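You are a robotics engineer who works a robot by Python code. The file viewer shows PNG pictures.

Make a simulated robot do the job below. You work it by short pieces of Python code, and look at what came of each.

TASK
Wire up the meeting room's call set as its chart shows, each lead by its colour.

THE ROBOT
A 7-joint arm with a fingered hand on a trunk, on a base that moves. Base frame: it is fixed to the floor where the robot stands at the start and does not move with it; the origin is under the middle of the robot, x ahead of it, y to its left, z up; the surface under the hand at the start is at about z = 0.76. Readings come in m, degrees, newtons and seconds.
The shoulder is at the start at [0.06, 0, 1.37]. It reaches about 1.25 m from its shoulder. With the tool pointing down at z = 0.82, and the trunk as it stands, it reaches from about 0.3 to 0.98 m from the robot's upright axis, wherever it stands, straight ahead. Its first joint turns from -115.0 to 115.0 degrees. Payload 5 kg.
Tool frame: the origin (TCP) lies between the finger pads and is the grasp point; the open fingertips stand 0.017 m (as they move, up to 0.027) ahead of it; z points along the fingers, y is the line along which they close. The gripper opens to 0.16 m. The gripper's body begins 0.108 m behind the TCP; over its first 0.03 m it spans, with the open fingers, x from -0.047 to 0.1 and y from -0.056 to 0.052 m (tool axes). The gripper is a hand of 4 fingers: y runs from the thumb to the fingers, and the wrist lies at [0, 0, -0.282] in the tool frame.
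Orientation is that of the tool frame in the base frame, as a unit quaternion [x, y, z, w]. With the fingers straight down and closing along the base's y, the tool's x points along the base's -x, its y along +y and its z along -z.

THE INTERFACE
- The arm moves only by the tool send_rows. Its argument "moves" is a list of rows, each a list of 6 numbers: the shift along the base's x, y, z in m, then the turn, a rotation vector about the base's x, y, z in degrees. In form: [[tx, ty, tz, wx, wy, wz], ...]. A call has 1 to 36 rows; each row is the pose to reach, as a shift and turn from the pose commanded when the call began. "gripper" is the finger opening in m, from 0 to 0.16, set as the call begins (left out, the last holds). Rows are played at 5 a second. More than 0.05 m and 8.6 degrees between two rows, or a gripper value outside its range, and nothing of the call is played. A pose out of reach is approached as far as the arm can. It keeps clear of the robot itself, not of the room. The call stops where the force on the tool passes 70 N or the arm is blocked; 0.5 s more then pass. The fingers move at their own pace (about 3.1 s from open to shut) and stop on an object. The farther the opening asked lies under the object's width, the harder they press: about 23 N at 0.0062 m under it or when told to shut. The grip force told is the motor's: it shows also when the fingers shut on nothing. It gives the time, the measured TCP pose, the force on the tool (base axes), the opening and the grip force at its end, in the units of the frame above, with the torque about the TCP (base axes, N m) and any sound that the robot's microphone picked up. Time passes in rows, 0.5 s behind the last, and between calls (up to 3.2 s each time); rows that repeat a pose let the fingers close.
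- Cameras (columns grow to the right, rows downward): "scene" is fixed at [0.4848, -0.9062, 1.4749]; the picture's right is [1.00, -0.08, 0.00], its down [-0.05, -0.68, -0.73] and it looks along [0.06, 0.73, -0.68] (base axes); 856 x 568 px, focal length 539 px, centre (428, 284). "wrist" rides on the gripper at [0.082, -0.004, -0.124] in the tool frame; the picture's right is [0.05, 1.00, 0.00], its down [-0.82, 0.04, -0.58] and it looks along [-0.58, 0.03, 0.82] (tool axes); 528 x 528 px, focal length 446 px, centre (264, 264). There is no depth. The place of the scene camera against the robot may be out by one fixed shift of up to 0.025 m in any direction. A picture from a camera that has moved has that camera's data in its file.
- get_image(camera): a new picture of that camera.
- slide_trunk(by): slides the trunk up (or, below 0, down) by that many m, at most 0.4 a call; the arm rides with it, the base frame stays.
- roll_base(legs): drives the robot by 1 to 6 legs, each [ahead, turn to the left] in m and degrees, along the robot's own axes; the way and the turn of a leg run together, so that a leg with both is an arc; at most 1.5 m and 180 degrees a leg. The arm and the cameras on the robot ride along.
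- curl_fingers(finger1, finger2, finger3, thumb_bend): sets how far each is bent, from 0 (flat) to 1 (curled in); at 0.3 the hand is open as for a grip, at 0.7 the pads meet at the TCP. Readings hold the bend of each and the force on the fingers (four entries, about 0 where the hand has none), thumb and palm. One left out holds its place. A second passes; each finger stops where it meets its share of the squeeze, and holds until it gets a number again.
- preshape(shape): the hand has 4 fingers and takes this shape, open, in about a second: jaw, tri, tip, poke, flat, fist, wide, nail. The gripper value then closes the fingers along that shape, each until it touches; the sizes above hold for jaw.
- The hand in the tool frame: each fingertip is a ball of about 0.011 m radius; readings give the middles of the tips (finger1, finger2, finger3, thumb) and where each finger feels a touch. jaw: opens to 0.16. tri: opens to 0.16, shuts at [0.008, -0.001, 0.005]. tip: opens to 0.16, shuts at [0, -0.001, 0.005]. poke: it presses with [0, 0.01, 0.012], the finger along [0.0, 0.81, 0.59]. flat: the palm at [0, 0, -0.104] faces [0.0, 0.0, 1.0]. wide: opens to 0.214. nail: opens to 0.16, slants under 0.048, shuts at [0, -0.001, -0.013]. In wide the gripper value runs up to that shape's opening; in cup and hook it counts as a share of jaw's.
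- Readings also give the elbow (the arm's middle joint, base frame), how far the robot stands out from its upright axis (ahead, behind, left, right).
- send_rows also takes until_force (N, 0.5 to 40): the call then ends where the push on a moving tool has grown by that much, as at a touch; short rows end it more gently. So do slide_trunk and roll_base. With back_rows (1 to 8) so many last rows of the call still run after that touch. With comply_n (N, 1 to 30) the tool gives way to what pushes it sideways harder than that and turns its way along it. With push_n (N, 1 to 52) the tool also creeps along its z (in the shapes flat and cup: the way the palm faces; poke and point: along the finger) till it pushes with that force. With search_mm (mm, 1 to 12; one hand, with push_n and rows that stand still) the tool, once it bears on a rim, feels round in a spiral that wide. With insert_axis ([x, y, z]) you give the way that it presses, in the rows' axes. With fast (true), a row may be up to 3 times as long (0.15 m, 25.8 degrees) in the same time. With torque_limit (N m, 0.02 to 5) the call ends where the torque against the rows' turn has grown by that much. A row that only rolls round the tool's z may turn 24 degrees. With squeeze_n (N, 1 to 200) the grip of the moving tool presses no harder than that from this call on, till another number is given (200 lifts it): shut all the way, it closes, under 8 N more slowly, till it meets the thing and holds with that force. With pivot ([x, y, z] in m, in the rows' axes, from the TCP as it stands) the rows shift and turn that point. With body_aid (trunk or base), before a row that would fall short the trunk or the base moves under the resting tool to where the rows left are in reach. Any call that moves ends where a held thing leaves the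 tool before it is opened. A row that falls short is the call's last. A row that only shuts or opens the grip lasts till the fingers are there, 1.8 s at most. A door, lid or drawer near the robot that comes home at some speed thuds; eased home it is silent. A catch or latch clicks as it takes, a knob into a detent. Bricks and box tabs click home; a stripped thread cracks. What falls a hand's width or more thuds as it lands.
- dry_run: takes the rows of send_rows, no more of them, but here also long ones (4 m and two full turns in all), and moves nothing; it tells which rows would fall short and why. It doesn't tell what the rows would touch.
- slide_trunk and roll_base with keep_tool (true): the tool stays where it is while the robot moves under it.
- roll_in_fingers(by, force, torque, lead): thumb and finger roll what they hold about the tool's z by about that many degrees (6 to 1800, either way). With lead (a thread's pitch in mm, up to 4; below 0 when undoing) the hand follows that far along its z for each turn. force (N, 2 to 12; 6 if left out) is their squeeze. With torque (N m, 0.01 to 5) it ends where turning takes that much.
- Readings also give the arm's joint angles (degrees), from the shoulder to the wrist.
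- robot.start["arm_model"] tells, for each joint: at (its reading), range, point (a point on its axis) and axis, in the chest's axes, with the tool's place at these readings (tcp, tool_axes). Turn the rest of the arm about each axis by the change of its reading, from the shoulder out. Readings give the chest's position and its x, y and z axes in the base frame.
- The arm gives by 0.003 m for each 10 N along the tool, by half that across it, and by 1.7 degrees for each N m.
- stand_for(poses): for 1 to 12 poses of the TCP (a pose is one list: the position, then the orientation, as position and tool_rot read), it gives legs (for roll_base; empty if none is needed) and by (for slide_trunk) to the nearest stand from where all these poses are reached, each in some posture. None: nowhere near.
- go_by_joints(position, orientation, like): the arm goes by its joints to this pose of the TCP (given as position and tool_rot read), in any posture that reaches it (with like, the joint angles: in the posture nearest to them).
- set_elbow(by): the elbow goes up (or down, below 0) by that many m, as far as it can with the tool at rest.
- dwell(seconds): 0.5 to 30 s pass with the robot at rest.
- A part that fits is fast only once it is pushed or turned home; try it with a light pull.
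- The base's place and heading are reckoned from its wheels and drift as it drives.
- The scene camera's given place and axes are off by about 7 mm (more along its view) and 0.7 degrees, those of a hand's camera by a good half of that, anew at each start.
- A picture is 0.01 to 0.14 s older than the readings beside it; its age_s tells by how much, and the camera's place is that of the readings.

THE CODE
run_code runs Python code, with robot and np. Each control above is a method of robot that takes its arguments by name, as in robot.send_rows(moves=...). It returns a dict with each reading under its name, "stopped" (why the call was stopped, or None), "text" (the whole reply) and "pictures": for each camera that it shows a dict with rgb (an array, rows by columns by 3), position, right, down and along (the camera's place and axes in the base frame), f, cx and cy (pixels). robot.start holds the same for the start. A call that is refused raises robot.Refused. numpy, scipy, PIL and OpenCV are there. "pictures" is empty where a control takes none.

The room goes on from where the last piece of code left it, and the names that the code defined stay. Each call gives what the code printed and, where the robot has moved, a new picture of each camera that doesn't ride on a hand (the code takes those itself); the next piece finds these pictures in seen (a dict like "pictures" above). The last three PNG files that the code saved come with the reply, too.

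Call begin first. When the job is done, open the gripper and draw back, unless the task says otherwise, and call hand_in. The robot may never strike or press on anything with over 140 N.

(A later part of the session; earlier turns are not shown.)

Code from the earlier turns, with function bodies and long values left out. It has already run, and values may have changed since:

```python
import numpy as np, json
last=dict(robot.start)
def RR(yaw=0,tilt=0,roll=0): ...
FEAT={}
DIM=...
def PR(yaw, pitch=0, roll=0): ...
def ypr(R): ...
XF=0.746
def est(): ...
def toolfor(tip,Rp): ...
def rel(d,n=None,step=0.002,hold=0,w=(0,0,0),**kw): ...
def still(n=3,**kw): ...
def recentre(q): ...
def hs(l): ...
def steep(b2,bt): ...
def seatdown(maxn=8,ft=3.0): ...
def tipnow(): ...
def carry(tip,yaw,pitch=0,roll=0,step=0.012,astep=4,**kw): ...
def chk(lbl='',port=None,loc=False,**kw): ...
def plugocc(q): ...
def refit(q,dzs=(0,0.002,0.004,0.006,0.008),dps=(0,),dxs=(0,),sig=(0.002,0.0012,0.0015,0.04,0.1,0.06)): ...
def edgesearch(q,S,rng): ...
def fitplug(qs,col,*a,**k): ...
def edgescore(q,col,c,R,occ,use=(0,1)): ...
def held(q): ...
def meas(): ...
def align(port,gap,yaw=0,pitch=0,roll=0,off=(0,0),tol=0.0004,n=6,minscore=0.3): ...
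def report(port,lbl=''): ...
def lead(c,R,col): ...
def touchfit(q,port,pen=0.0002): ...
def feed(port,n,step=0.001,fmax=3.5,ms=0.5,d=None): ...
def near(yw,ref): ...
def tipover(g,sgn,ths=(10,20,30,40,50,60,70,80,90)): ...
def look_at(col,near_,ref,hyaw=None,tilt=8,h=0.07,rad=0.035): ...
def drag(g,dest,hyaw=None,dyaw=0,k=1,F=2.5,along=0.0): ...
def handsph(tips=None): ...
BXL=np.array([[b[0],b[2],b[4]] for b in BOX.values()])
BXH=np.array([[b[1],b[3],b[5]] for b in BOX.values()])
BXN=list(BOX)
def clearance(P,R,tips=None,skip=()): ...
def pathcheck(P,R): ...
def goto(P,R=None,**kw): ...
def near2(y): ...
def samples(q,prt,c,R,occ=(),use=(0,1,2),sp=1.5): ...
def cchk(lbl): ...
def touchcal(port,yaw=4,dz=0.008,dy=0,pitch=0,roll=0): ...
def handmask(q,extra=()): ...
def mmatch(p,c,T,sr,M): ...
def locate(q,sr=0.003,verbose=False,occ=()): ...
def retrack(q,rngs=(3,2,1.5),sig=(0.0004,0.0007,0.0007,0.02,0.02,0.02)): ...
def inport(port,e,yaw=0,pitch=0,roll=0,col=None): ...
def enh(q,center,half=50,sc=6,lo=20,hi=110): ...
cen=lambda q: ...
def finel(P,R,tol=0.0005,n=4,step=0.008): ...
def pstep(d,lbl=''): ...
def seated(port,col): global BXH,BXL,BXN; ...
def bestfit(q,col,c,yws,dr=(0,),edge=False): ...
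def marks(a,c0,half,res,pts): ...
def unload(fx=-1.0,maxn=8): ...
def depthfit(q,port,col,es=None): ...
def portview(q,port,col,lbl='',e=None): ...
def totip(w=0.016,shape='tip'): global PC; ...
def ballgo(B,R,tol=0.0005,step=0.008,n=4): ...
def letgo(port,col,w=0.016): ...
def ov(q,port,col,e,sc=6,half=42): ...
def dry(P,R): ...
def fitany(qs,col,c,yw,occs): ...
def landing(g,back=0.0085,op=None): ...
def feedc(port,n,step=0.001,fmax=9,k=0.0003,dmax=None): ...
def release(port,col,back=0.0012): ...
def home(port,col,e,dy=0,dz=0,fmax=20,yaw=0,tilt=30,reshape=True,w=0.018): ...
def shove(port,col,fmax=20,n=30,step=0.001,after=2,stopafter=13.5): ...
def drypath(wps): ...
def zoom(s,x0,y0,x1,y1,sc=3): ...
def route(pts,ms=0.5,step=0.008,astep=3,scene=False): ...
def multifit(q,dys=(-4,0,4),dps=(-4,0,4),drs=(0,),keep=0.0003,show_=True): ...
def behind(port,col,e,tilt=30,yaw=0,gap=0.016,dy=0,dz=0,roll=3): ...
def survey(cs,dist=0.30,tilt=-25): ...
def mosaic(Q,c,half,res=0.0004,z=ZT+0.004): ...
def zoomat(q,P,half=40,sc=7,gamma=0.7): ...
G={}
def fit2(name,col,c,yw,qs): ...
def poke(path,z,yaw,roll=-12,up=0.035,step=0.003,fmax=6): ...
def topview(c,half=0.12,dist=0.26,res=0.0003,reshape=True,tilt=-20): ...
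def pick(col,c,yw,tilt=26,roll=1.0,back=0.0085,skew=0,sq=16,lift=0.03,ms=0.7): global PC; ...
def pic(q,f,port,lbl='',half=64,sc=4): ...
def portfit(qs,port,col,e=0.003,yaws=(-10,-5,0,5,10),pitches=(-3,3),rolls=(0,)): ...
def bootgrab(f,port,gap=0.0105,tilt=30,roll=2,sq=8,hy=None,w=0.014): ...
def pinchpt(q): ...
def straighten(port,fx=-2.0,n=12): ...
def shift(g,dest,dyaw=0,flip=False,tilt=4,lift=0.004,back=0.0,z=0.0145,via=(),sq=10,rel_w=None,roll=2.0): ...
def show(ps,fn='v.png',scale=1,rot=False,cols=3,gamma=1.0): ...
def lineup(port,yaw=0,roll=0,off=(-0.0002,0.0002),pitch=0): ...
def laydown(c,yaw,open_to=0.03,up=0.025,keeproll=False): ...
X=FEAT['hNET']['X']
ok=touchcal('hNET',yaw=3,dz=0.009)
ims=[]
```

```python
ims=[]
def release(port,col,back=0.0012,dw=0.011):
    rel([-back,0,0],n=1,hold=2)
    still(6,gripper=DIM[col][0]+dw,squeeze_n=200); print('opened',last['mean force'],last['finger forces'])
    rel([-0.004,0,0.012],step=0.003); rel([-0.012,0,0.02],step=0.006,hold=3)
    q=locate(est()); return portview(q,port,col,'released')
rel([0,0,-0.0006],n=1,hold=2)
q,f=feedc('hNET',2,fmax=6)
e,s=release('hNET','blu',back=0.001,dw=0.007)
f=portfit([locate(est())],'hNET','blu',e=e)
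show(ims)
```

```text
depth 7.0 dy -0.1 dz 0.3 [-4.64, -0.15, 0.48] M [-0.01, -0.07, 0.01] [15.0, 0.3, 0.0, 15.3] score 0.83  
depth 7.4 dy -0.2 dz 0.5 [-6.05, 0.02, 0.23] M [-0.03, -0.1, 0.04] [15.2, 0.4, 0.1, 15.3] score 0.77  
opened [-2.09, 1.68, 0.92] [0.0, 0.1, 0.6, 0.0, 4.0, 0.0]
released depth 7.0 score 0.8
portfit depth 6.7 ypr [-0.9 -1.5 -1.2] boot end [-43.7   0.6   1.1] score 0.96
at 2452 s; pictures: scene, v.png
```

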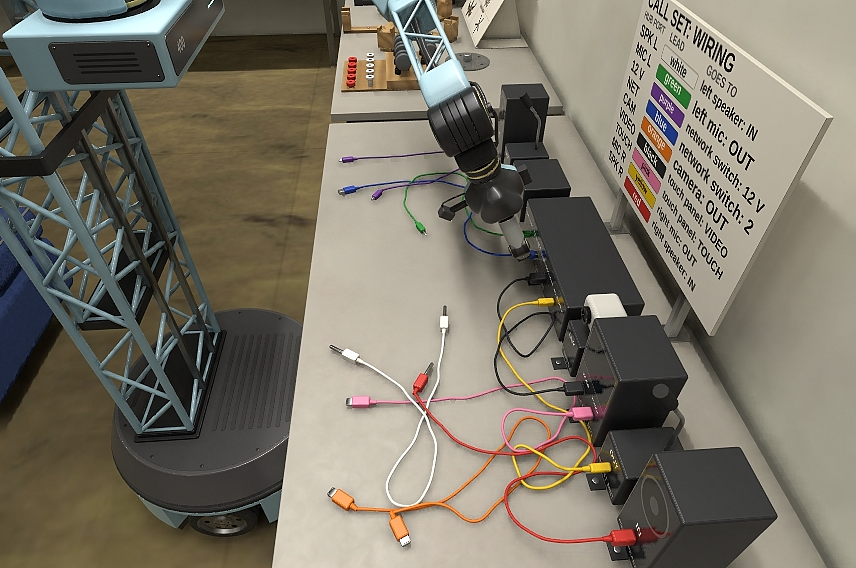

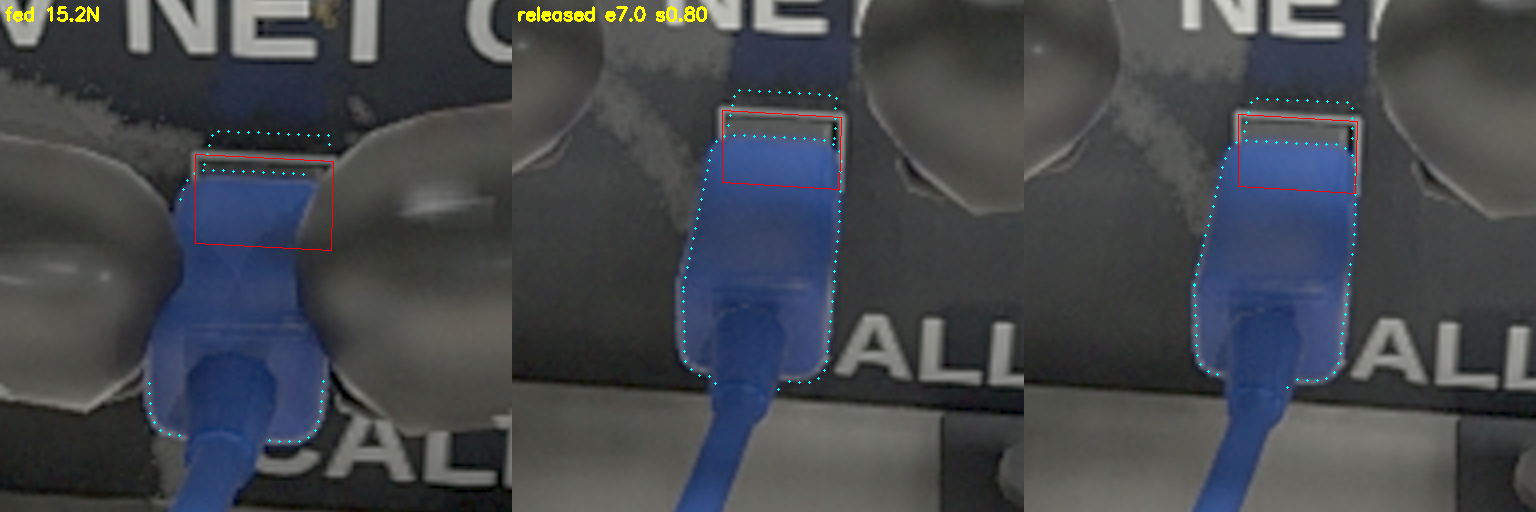

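```python
ims=[]
ok=home('hNET','blu',0.0067,dy=0.0004,fmax=22)
print(ok); show(ims)
```

```text
above depth 7.0 score 0.82
balls [[0.6957, -0.1124, 0.7996], [0.6957, -0.153, 0.7997]] [-0.2, -0.12, 0.22]
behind depth 7.5 score 0.8
closed [-1.23, -0.15, -0.01] [0.0, 0.4, 0.1, 0.0, 0.5, 0.0]
ball x 0.6965 dy -1.4 dz -0.6 [-4.59, -0.18, 0.06] [0.9, 0.1, 0.0, 1.1]  
ball x 0.6976 dy -0.9 dz -0.8 [-5.72, -0.07, 0.16] [1.0, 0.0, 0.1, 1.3]  
ball x 0.6969 dy -1.6 dz 0.8 [-7.04, -0.06, -0.08] [1.3, 0.0, 0.0, 1.5]  
ball x 0.6976 dy -1.1 dz -0.3 [-8.49, 0.14, 0.34] [1.3, 0.1, 0.0, 1.6]  
ball x 0.6986 dy -1.0 dz -0.3 [-10.03, -0.2, -0.25] [1.6, 0.0, 0.1, 2.0]  
ball x 0.6986 dy -1.0 dz -0.3 [-9.67, -0.55, 0.1] [1.6, 0.1, 0.1, 2.0]  
ball x 0.6994 dy -0.6 dz -0.4 [-11.48, 0.15, 0.06] [1.9, 0.0, 0.1, 2.3]  
ball x 0.7017 dy -0.7 dz 0.3 [-8.41, -0.2, -0.09] [1.4, 0.0, 0.0, 2.0] snap 
ball x 0.7034 dy -0.5 dz -0.1 [-9.13, 0.09, 0.4] [1.6, 0.0, 0.0, 2.0]  
ball x 0.7033 dy -0.4 dz 0.0 [-9.12, -0.31, -0.19] [1.5, 0.0, 0.0, 1.9]  
ball x 0.7036 dy -1.0 dz 0.1 [-11.06, 1.19, 0.11] [2.2, 0.0, 0.0, 1.9]  
ball x 0.7040 dy -1.5 dz -0.3 [-13.88, 2.12, 1.21] [3.1, 0.0, 0.1, 2.2]  
pushed depth 13.0 score 0.79
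unloaded [0.85, 0.04, 0.38] [0.0, 0.3, 0.1, 0.1, 0.5, 0.0]
goto None pos [ 0.6711 -0.1288  0.8521] err 0.0038 0.56 F [-0.3, -0.5, -0.4]
seat depth 13.0 score 0.9
True
at 2487 s; pictures: scene, v.png
```

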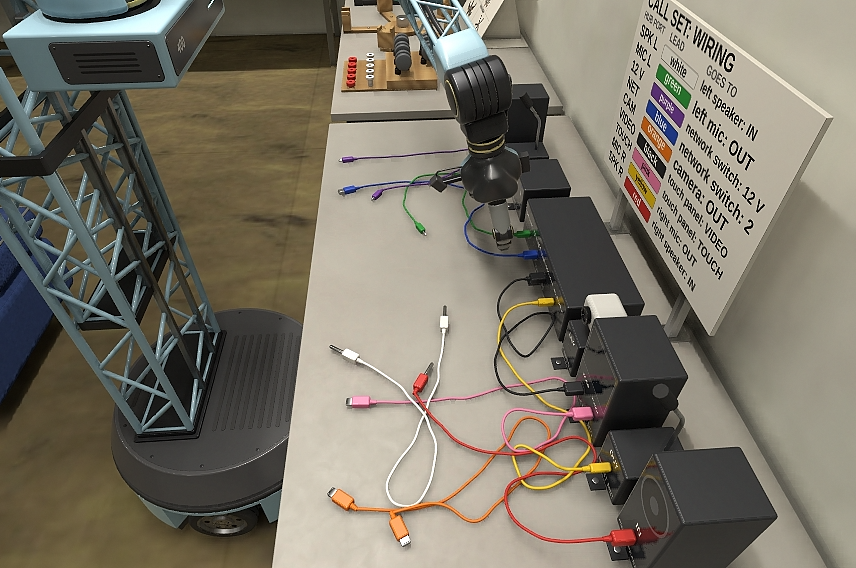

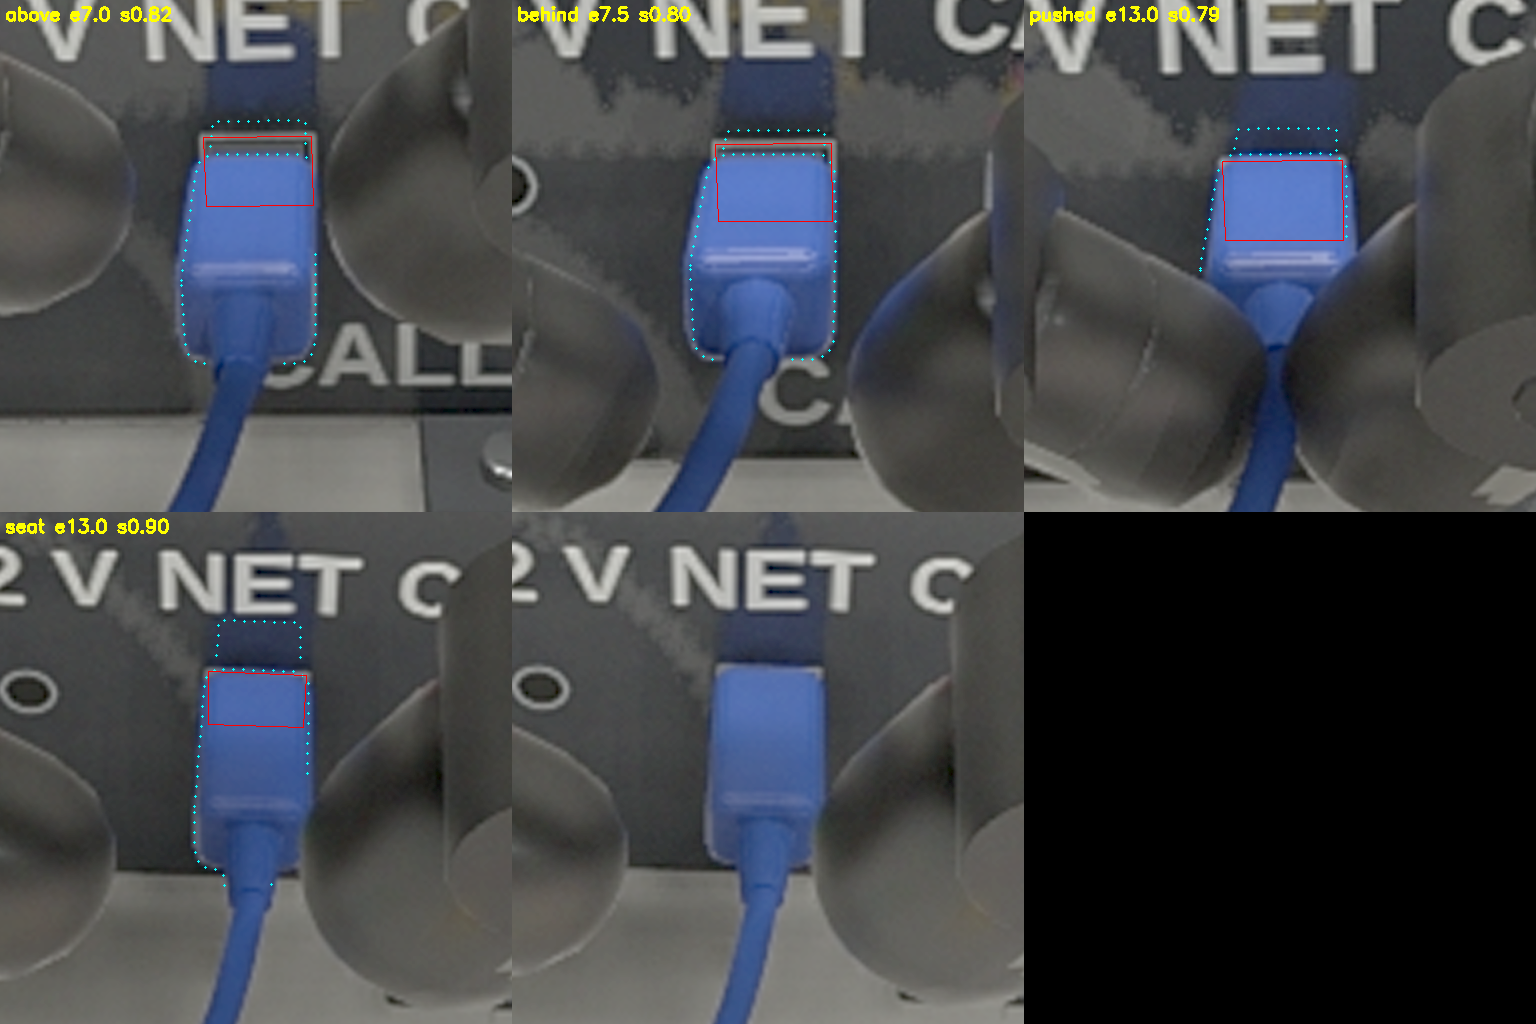

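```python
ims=[]
q,img=topview((0.62,-0.02),half=0.12,dist=0.30)
Q=[q]+survey([(0.62,0.2),(0.45,0.22),(0.45,0.05)])
M=mosaic(Q,(0.53,0.10),0.26)
show([M])
```

```text
goto None pos [0.585  0.1928 0.8965] err 0.0042 0.34 F [0.0, 0.4, -0.6]
goto None pos [0.4176 0.2199 0.8987] err 0.0037 0.18 F [0.4, -0.8, 0.0]
goto None pos [0.413  0.047  0.8971] err 0.0034 0.18 F [-0.6, 0.0, -0.6]
at 2497 s; pictures: scene, v.png
```

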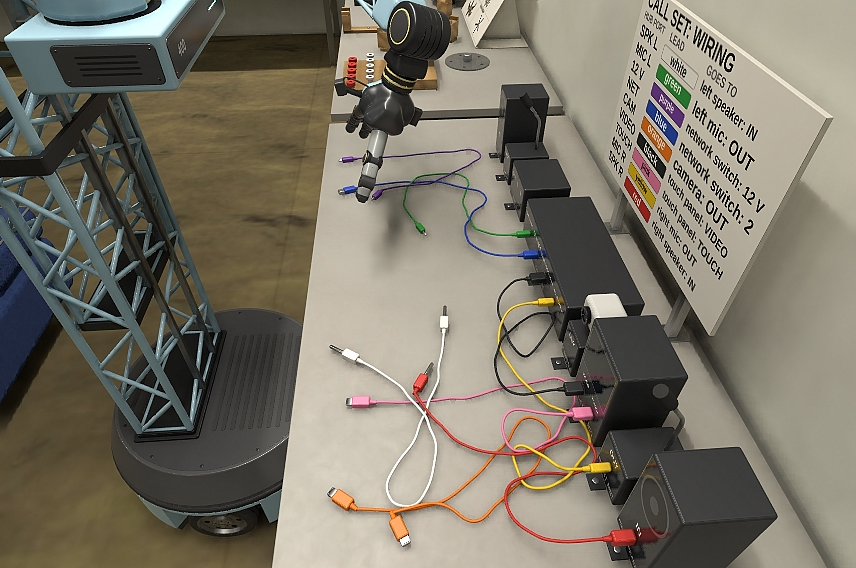

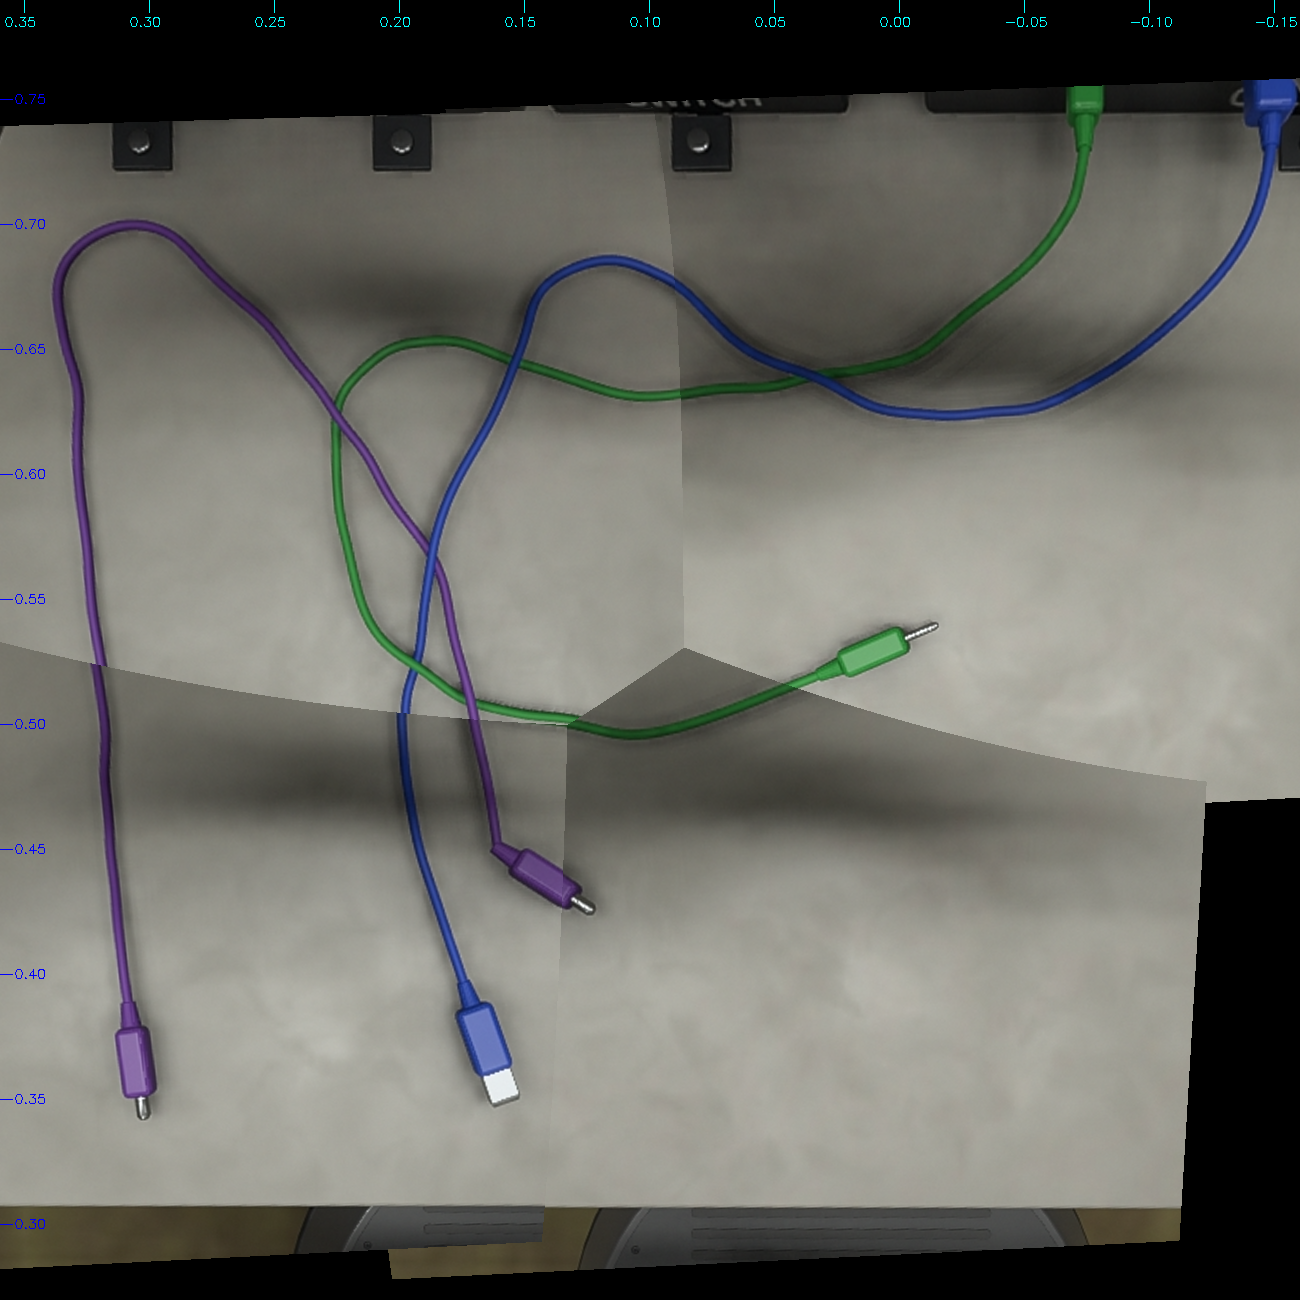

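```python
ims=[]; sc=[]
G['p1']=fitany([Q[2]],'pur',(0.439,0.142),-122,[[]])
goto(np.array([0.44,0.12,0.88]),RR(-70,10,0),step=0.03)
totip(DIM['pur'][0]+0.010,'nail')
goto(np.array([0.445,0.15,0.85]),RR(-120,25,2.5),step=0.03)
g=G['p1']
q,f=pick('pur',g['c'],ypr(g['R'])[0],tilt=25,skew=3,roll=2.5,back=0.008,sq=18,lift=0.02)
show(ims)
```

```text
pur flat [0.4391 0.143  0.7651] [-122.5   -0.     0.1] scores [0.83]
goto None pos [0.444  0.1182 0.879 ] err 0.0045 0.35 F [-0.4, 0.2, 0.6]
pur flat [0.4377 0.1433 0.7647] [-122.4   -0.     0.2] scores [0.93]
heights [ 8.5 13.6 33.1 14. ] [2.7, 0.1, 0.1, 0.1, 3.6, 0.0] [0.2, 0.6, 6.5]
pur [0.4375 0.1433 0.7654] [-122.8    0.1    0. ] rms 0.24 108
balls in plug [[-8.5, 22.0, 8.2], [-7.0, -21.8, 8.6]]
shut [4.4, 15.1, 0.0, 0.1, 15.1, 0.0] 0.0062
inhand tip [0.4235 0.1234 0.7832] ypr [-123.2    1.4    1. ] rel hand [ -3.7 -23.3  -3. ] balls in plug [[-8.6, 13.7, 8.6], [-7.8, -15.0, 9.8]] rms 0.24 42
at 2528 s; pictures: scene, v.png
```

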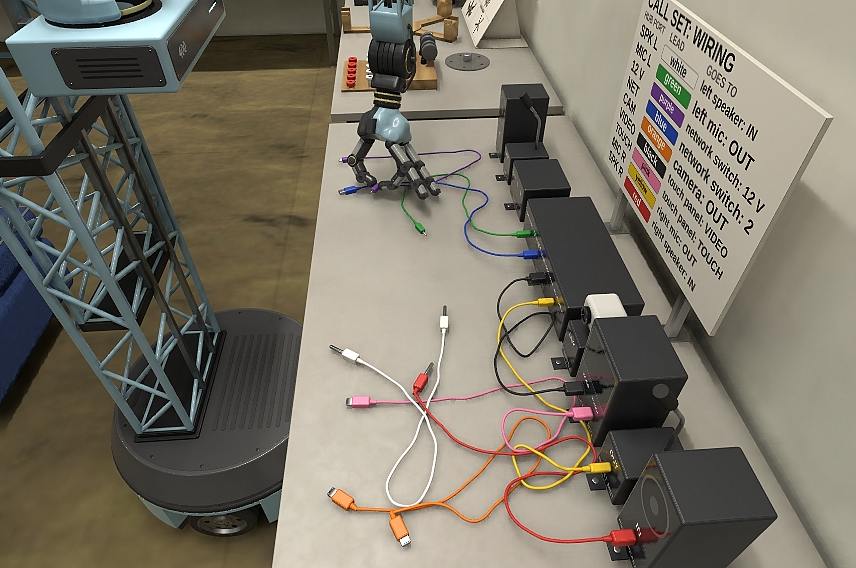

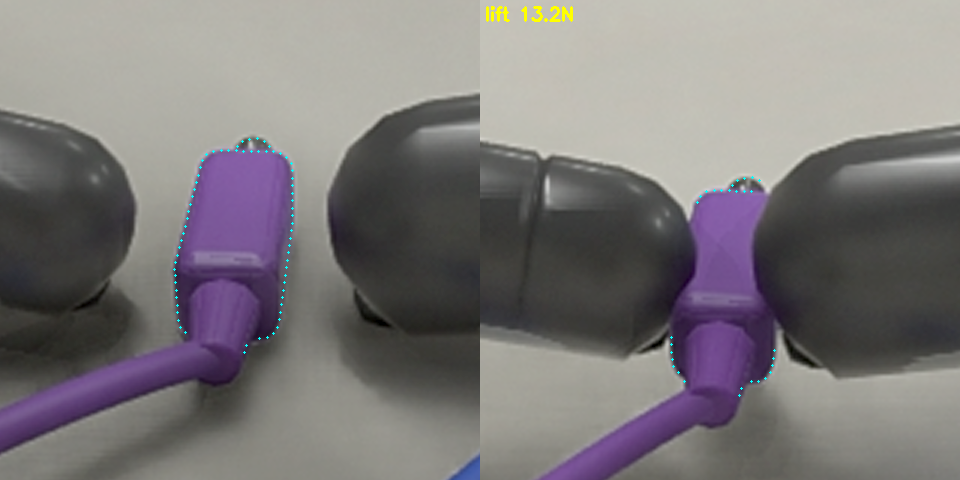

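```python
ims=[]; sc=[]
route([((0.455,0.075,0.80),-112),((0.515,0.025,0.808),-100),((0.565,-0.03,0.815),-90),((0.60,-0.085,0.82),-72)],scene=True)
show(ims,cols=4); show([s['rgb'][100:340,300:620] for s in sc],fn='s.png',scale=2.5,cols=2)
```

```text
-112 0.87 [0.3, 0.1, 0.7] 13.1 [0.0014, 0.0047, -0.0102] [-0.0001, -0.0073, -0.0101]
-100 0.88 [0.3, -0.1, 0.1] 13.0 [0.0016, 0.0049, -0.0106] [0.0, -0.0073, -0.0108]
-90 0.85 [-0.8, -0.1, -0.3] 13.0 [0.001, 0.0052, -0.0111] [0.0003, -0.0069, -0.011]
-72 0.82 [-0.5, -0.4, -0.2] 12.8 [0.0006, 0.0051, -0.0107] [0.0003, -0.0065, -0.0105]
at 2537 s; pictures: scene, v.png, s.png
```

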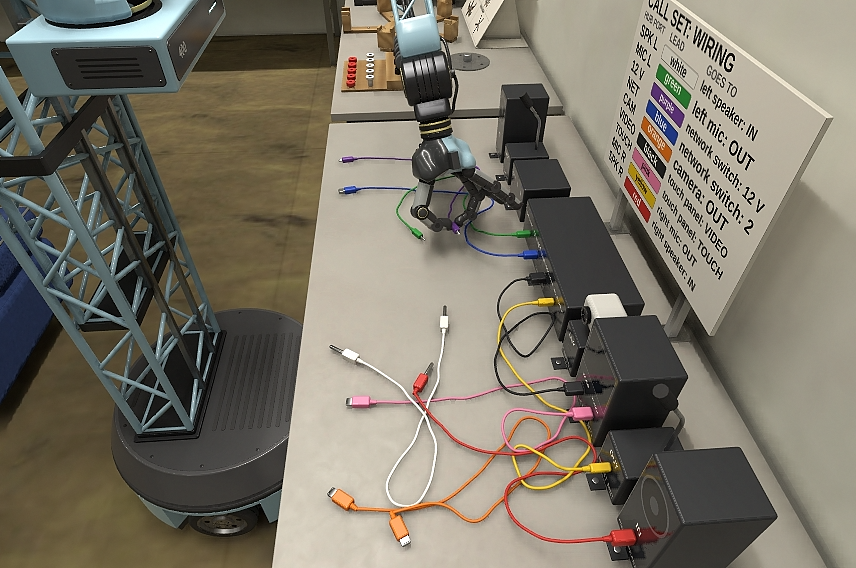

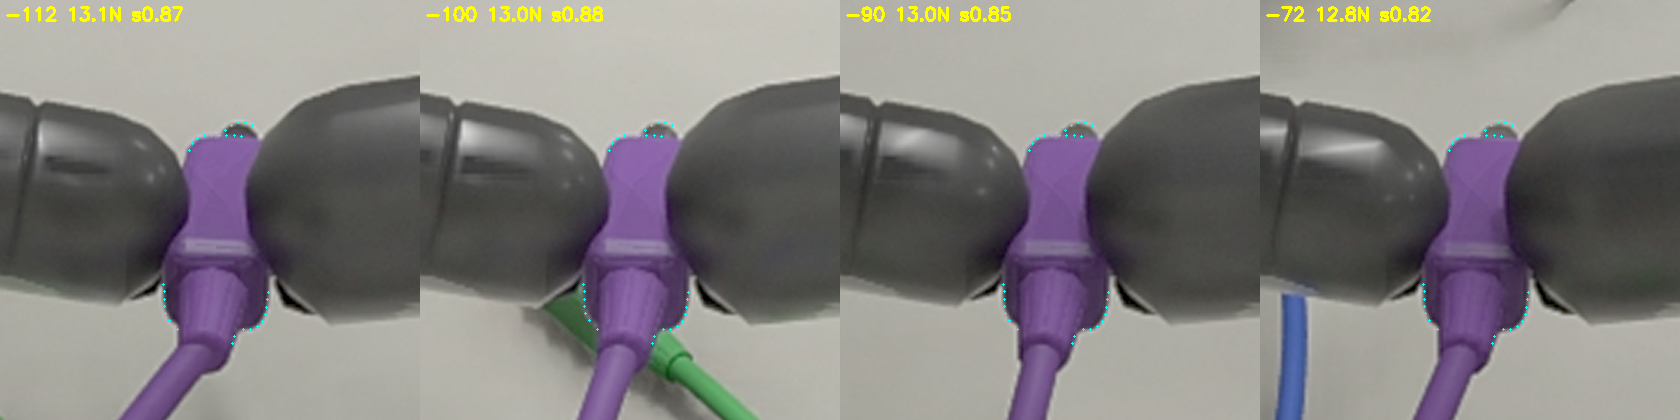

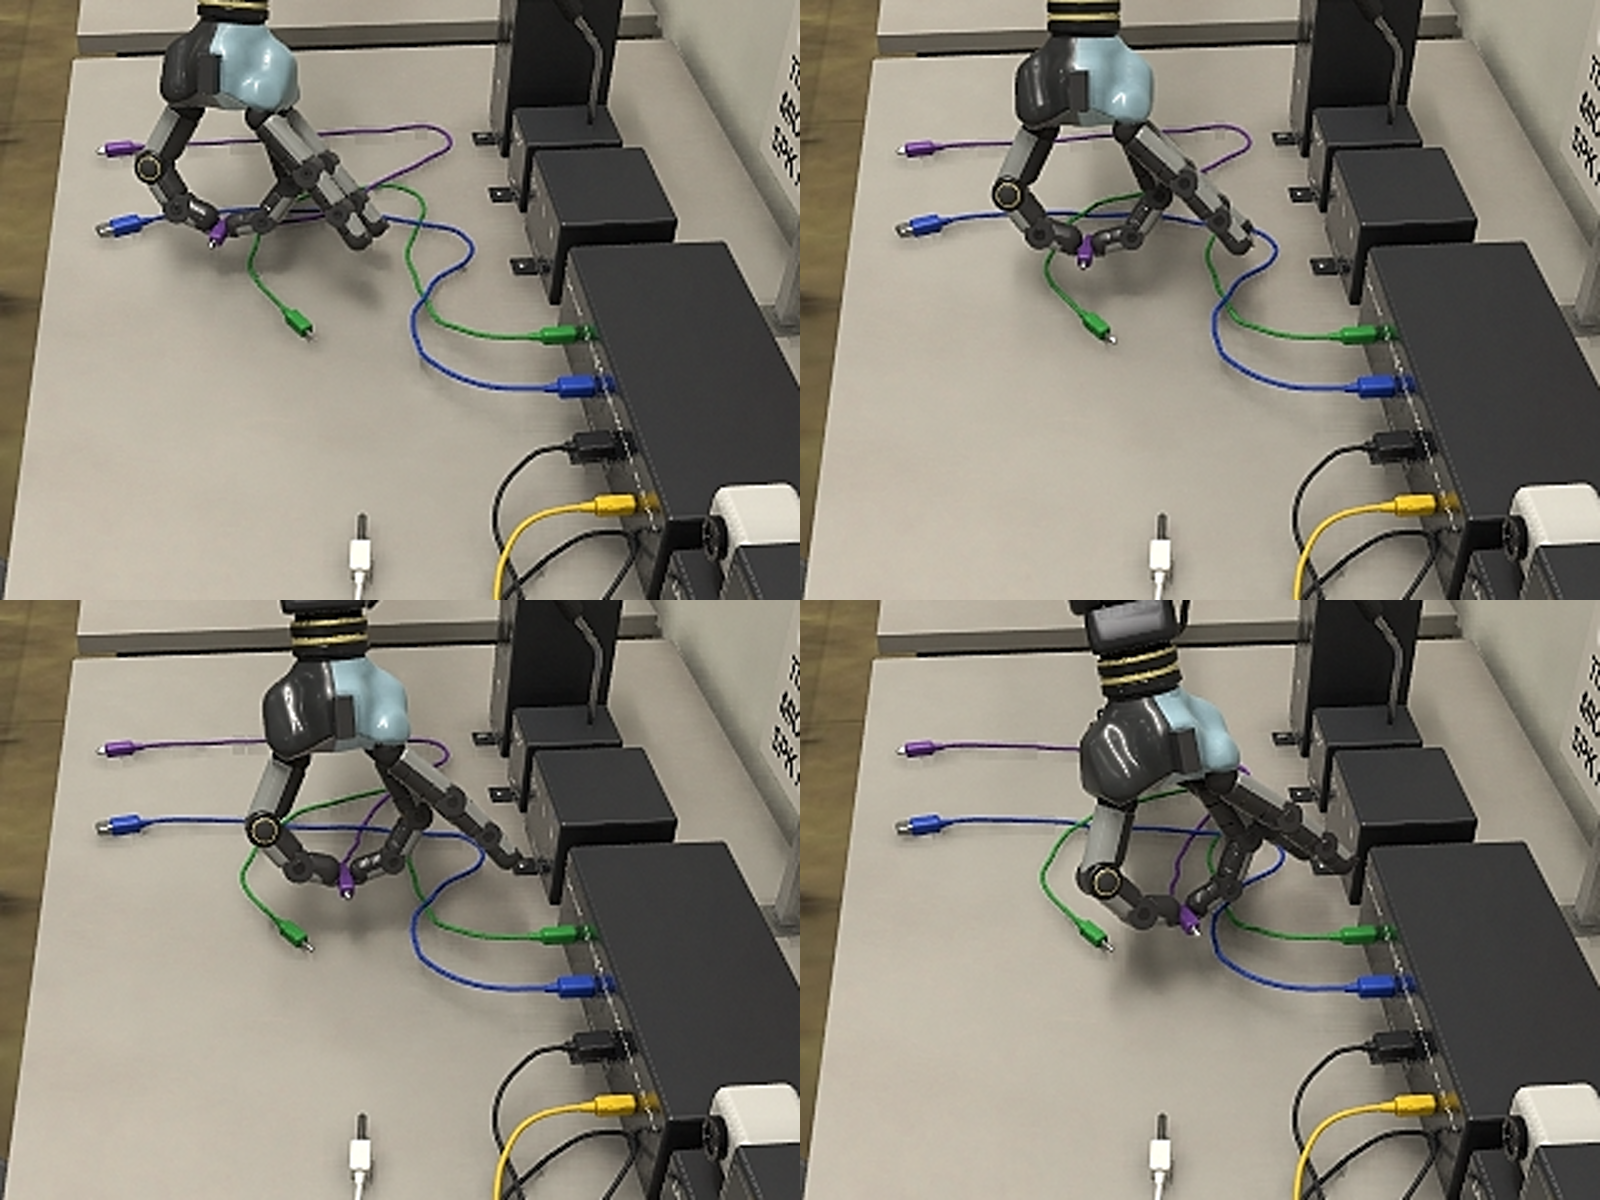

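```python
ims=[]; sc=[]
route([((0.645,-0.12,0.825),-45),((0.695,-0.112,0.828),-15)],scene=True)
multifit(est(),dys=(-2,0,2),dps=(-3,0,3),keep=0.0003)
X=FEAT['h12']['X']
for pitch in (0,6,9,12,15):
  for roll in (-4,0,4):
    out=[]
    for e in (0,0.003):
        P,R=toolfor([XF+e,X[1],X[2]],PR(0,pitch,roll)); out.append((clearance(P,R,skip=('f3','f1','th')),clearance(P,R,skip=('f3','f1','f2')),clearance(P,R,skip=('f2','f1','th'))[0]))
    print(pitch,roll,out)
print(PR(0,10,0)[:,0])
show(ims,cols=4); show([s['rgb'][100:340,300:620] for s in sc],fn='s.png',scale=2.5,cols=2)
```

```text
-45 0.62 [-0.7, -0.3, -0.6] 12.8 [0.0011, 0.0044, -0.0113] [0.0004, -0.007, -0.0111]
inhand tip [ 0.6459 -0.1204  0.8254] ypr [-44.8   0.1  -0.1] rel hand [ -3.6 -23.   -2.8] balls in plug [[-8.4, 13.7, 8.8], [-7.7, -15.1, 10.1]] rms 0.2 44
-45 re 0.64 [-0.7, -0.3, -0.6] 12.8 [0.0011, 0.0044, -0.0113] [0.0004, -0.007, -0.0111]
-15 0.84 [0.4, 0.5, -0.9] 12.7 [0.0009, 0.0047, -0.0107] [-0.0004, -0.0068, -0.0105]
   0.854 0.2 [ 0.6721 -0.1045  0.8284] [-14.1  -0.    1.1]
   0.853 0.19 [ 0.6721 -0.1045  0.8284] [-14.4  -0.    1.1]
   0.847 0.21 [ 0.6722 -0.1045  0.8283] [-14.2   0.4   0.8]
   0.846 0.21 [ 0.6722 -0.1045  0.8284] [-14.5   0.3   0.6]
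tip [ 0.6941 -0.11    0.8284] rel hand [ -2.9 -23.1  -1.5] balls [[-8.2, 13.8, 8.5], [-7.8, -14.9, 10.3]]
0 -4 [((-0.0044, 'f2', 'boot_hMICL'), (-0.0033, 'th', 'plug_hNET'), -0.0009), ((-0.0059, 'f2', 'plug_hMICL'), (-0.0041, 'th', 'plug_hNET'), -0.0039)]
0 0 [((-0.0027, 'f2', 'plug_hMICL'), (-0.0048, 'th', 'plug_hNET'), -0.0009), ((-0.0042, 'f2', 'plug_hMICL'), (-0.0058, 'th', 'plug_hNET'), -0.0039)]
0 4 [((-0.0012, 'f2', 'plug_hMICL'), (-0.0063, 'th', 'plug_hNET'), -0.0009), ((-0.0025, 'f2', 'plug_hMICL'), (-0.0074, 'th', 'plug_hNET'), -0.0039)]
6 -4 [((-0.0077, 'f2', 'boot_hMICL'), (-0.0048, 'th', 'plug_hNET'), 0.0008), ((-0.0077, 'f2', 'boot_hMICL'), (-0.0063, 'th', 'plug_hNET'), -0.0022)]
6 0 [((-0.0057, 'f2', 'boot_hMICL'), (-0.0061, 'th', 'plug_hNET'), 0.0017), ((-0.0065, 'f2', 'plug_hMICL'), (-0.0079, 'th', 'plug_hNET'), -0.0013)]
6 4 [((-0.0037, 'f2', 'boot_hMICL'), (-0.0072, 'th', 'boot_hNET'), 0.0027), ((-0.005, 'f2', 'plug_hMICL'), (-0.0092, 'th', 'plug_hNET'), -0.0003)]
9 -4 [((-0.0091, 'f2', 'boot_hMICL'), (-0.0052, 'th', 'plug_hNET'), 0.0016), ((-0.0091, 'f2', 'boot_hMICL'), (-0.007, 'th', 'plug_hNET'), -0.0014)]
9 0 [((-0.0073, 'f2', 'boot_hMICL'), (-0.0069, 'th', 'boot_hNET'), 0.003), ((-0.0073, 'f2', 'boot_hMICL'), (-0.0085, 'th', 'plug_hNET'), -0.0)]
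9 4 [((-0.0053, 'f2', 'boot_hMICL'), (-0.0089, 'th', 'boot_hNET'), 0.0044), ((-0.0059, 'f2', 'plug_hMICL'), (-0.0098, 'th', 'plug_hNET'), 0.0014)]
12 -4 [((-0.0106, 'f2', 'boot_hMICL'), (-0.0065, 'th', 'boot_hNET'), 0.0023), ((-0.0106, 'f2', 'boot_hMICL'), (-0.0078, 'th', 'plug_hNET'), -0.0007)]
12 0 [((-0.0085, 'f2', 'boot_hMICL'), (-0.0086, 'th', 'boot_hNET'), 0.0042), ((-0.0085, 'f2', 'boot_hMICL'), (-0.009, 'th', 'plug_hNET'), 0.0012)]
12 4 [((-0.0067, 'f2', 'boot_hMICL'), (-0.0107, 'th', 'boot_hNET'), 0.006), ((-0.0067, 'f2', 'boot_hMICL'), (-0.0107, 'th', 'boot_hNET'), 0.003)]
15 -4 [((-0.0112, 'f2', 'boot_hMICL'), (-0.0081, 'th', 'boot_hNET'), 0.003), ((-0.0112, 'f2', 'boot_hMICL'), (-0.0082, 'th', 'plug_hNET'), 0.0)]
15 0 [((-0.0102, 'f2', 'boot_hMICL'), (-0.0102, 'th', 'boot_hNET'), 0.0054), ((-0.0102, 'f2', 'boot_hMICL'), (-0.0102, 'th', 'boot_hNET'), 0.0024)]
15 4 [((-0.0081, 'f2', 'boot_hMICL'), (-0.0123, 'th', 'boot_hNET'), 0.0077), ((-0.0082, 'f2', 'boot_hMICL'), (-0.0123, 'th', 'boot_hNET'), 0.0047)]
[0.9848 0.     0.1736]
at 2543 s; pictures: scene, v.png, s.png
```

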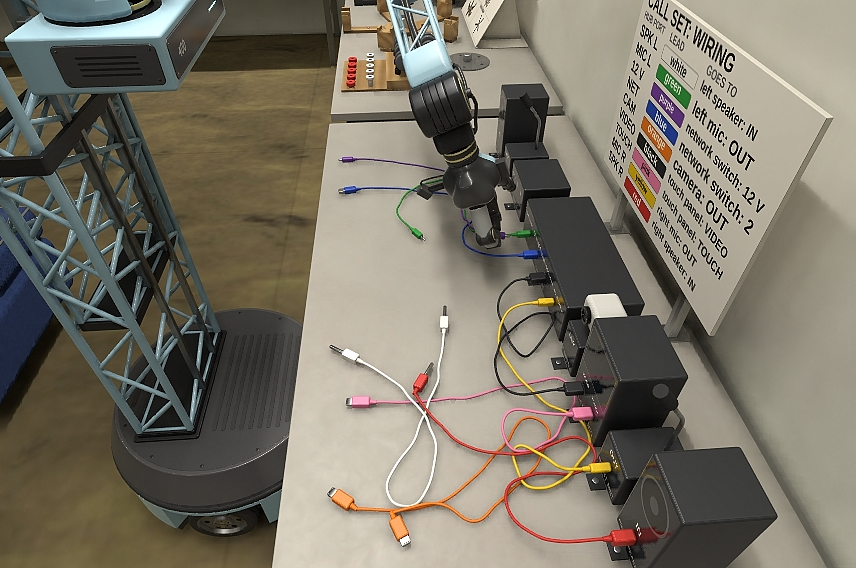

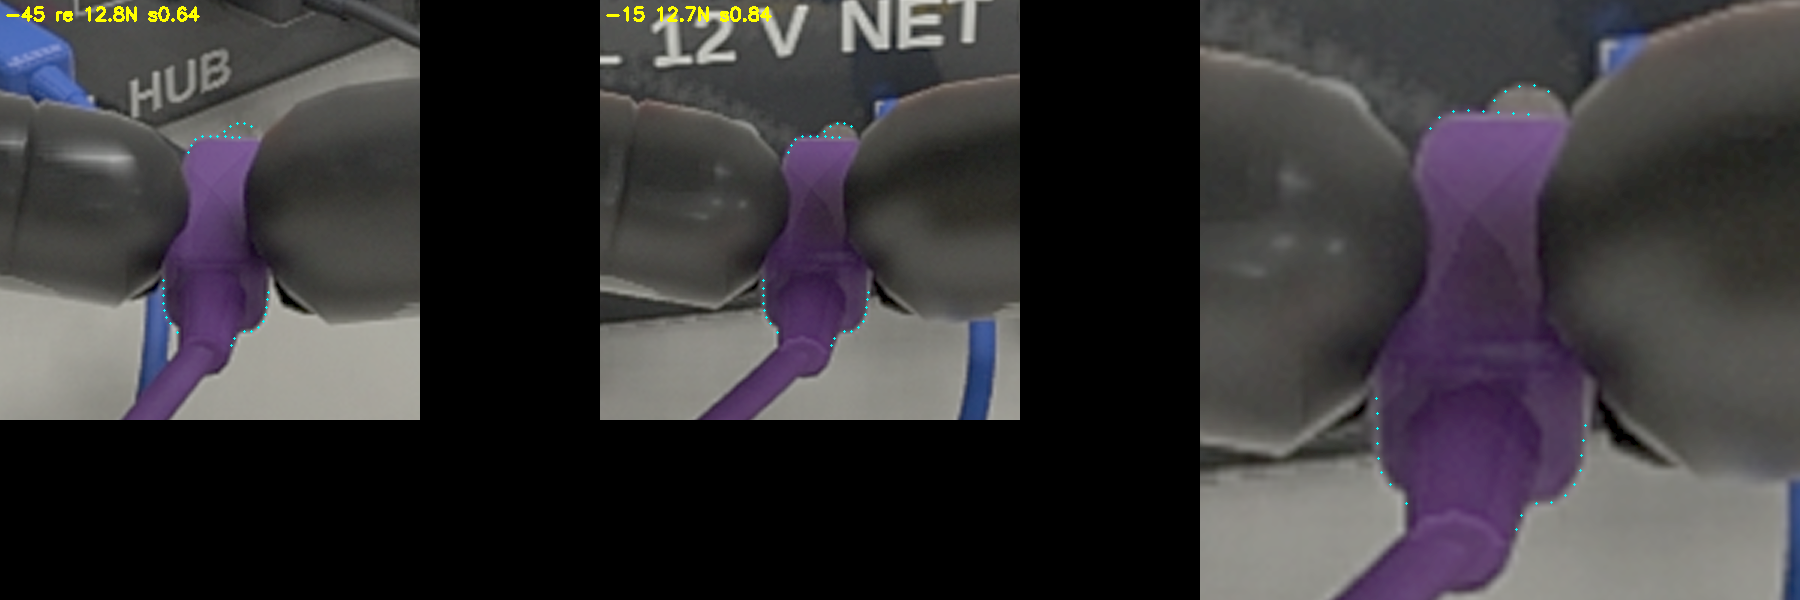

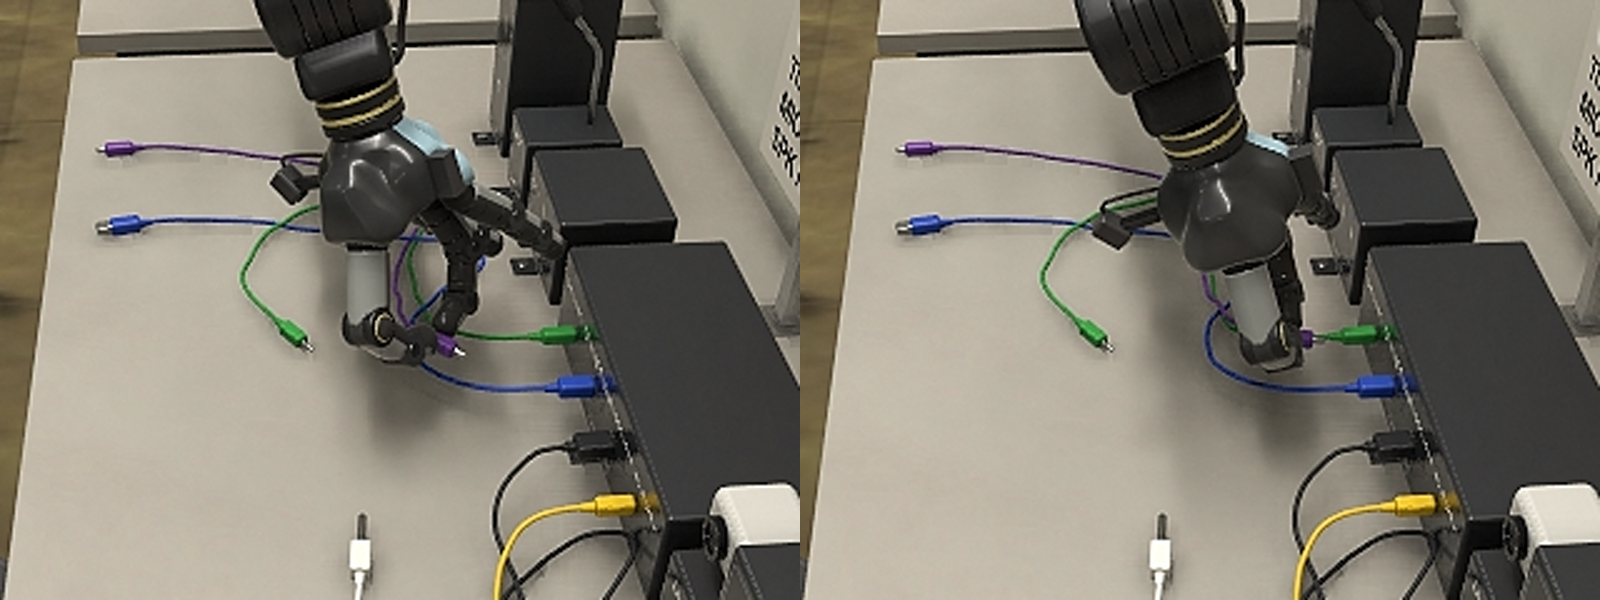

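```python
for pitch in (-6,-9,-12):
  for yaw in (0,4):
    out=[]
    for e in (0,0.003):
        P,R=toolfor([XF+e,X[1],X[2]],PR(yaw,pitch,-2)); out.append((clearance(P,R,skip=('f3','f1','th'))[0],clearance(P,R,skip=('f3','f1','f2'))[0],clearance(P,R,skip=('f2','f1','th'))[0]))
    print(pitch,yaw,out)
for n,l,h in zip(BXN,BXL,BXH): print(n,l.round(3),h.round(3))
print(last['fingertips'])
tipsT=[[0.03,0.124,-0.02],[0,0.0135,0.005],[-0.03,0.124,-0.02],[0,-0.015,0.004]]
```

```text
-6 0 [(-0.0013, -0.0019, -0.0031), (-0.0022, -0.0021, -0.0061)]
-6 4 [(-0.0003, -0.0027, 0.0059), (-0.0016, -0.0028, 0.0029)]
-9 0 [(-0.0001, -0.0006, -0.0043), (-0.0006, -0.0007, -0.0073)]
-9 4 [(0.0007, -0.0013, 0.0048), (-0.0002, -0.0013, 0.0018)]
-12 0 [(0.001, 0.0007, -0.0055), (0.0009, 0.0007, -0.0085)]
-12 4 [(0.0018, 0.0002, 0.0036), (0.0012, 0.0002, 0.0006)]
LS [0.746 0.265 0.76 ] [0.86  0.347 0.935]
LM [0.746 0.167 0.76 ] [0.84  0.235 0.837]
LMneck [0.75  0.185 0.83 ] [0.83  0.217 0.99 ]
SW [0.746 0.022 0.76 ] [0.85  0.139 0.844]
HUB [ 0.746 -0.319  0.76 ] [ 0.87  -0.01   0.844]
CAM [ 0.746 -0.394  0.76 ] [ 0.83  -0.335  0.837]
CAMh [ 0.744 -0.393  0.855] [ 0.81  -0.336  0.9  ]
TP [ 0.746 -0.518  0.76 ] [ 0.85  -0.411  0.922]
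RM [ 0.746 -0.603  0.76 ] [ 0.84  -0.536  0.837]
RMneck [ 0.75  -0.586  0.83 ] [ 0.83  -0.553  0.99 ]
RS [ 0.746 -0.7    0.76 ] [ 0.86  -0.619  0.935]
CHART [ 0.87 -0.45  0.76] [1.   0.12 1.4 ]
plug_hVID [ 0.719 -0.206  0.794] [ 0.746 -0.187  0.805]
boot_hVID [ 0.709 -0.2    0.796] [ 0.719 -0.193  0.803]
plug_TV [ 0.719 -0.452  0.794] [ 0.746 -0.433  0.805]
boot_TV [ 0.709 -0.446  0.796] [ 0.719 -0.439  0.803]
plug_hMICR [ 0.719 -0.266  0.794] [ 0.746 -0.255  0.805]
boot_hMICR [ 0.709 -0.264  0.796] [ 0.719 -0.257  0.803]
plug_RM [ 0.719 -0.575  0.794] [ 0.746 -0.564  0.805]
boot_RM [ 0.709 -0.573  0.796] [ 0.719 -0.566  0.803]
plug_RS [ 0.719 -0.667  0.792] [ 0.746 -0.652  0.807]
boot_RS [ 0.709 -0.663  0.796] [ 0.719 -0.656  0.803]
plug_TT [ 0.719 -0.495  0.794] [ 0.746 -0.478  0.805]
boot_TT [ 0.709 -0.49   0.796] [ 0.719 -0.483  0.803]
plug_hMICL [ 0.719 -0.074  0.794] [ 0.746 -0.063  0.805]
boot_hMICL [ 0.709 -0.072  0.796] [ 0.719 -0.065  0.803]
plug_hNET [ 0.719 -0.139  0.793] [ 0.746 -0.125  0.806]
boot_hNET [ 0.709 -0.136  0.796] [ 0.719 -0.129  0.803]
[[0.0303, 0.1283, -0.0192], [0.0, 0.0124, -0.0126], [-0.0301, 0.1267, -0.0173], [0.0001, -0.0163, -0.0148]]
at 2543 s; pictures: none, as the robot has not moved
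```

```python
ims=[]; sc=[]
route([((0.69,-0.04,0.828),-10),((0.695,0.04,0.825),-4),((0.705,0.10,0.815),0),((0.722,0.116,0.806),2)],scene=True,ms=0.45)
show(ims,cols=4); show([s['rgb'][100:340,300:620] for s in sc],fn='s.png',scale=2.5,cols=2)
```

```text
-10 0.88 [-0.4, -0.7, 0.3] 12.5 [0.0007, 0.0048, -0.011] [0.0003, -0.0074, -0.0102]
-4 0.81 [-0.7, -0.4, 0.0] 12.6 [0.0004, 0.0051, -0.0117] [0.0, -0.0075, -0.0093]
0 0.89 [-0.3, 0.0, -0.3] 12.5 [0.0006, 0.0051, -0.0112] [-0.0006, -0.0077, -0.0099]
2 0.86 [0.8, 0.4, 0.5] 12.5 [0.0015, 0.0046, -0.0109] [-0.0005, -0.0073, -0.01]
at 2551 s; pictures: scene, v.png, s.png
```

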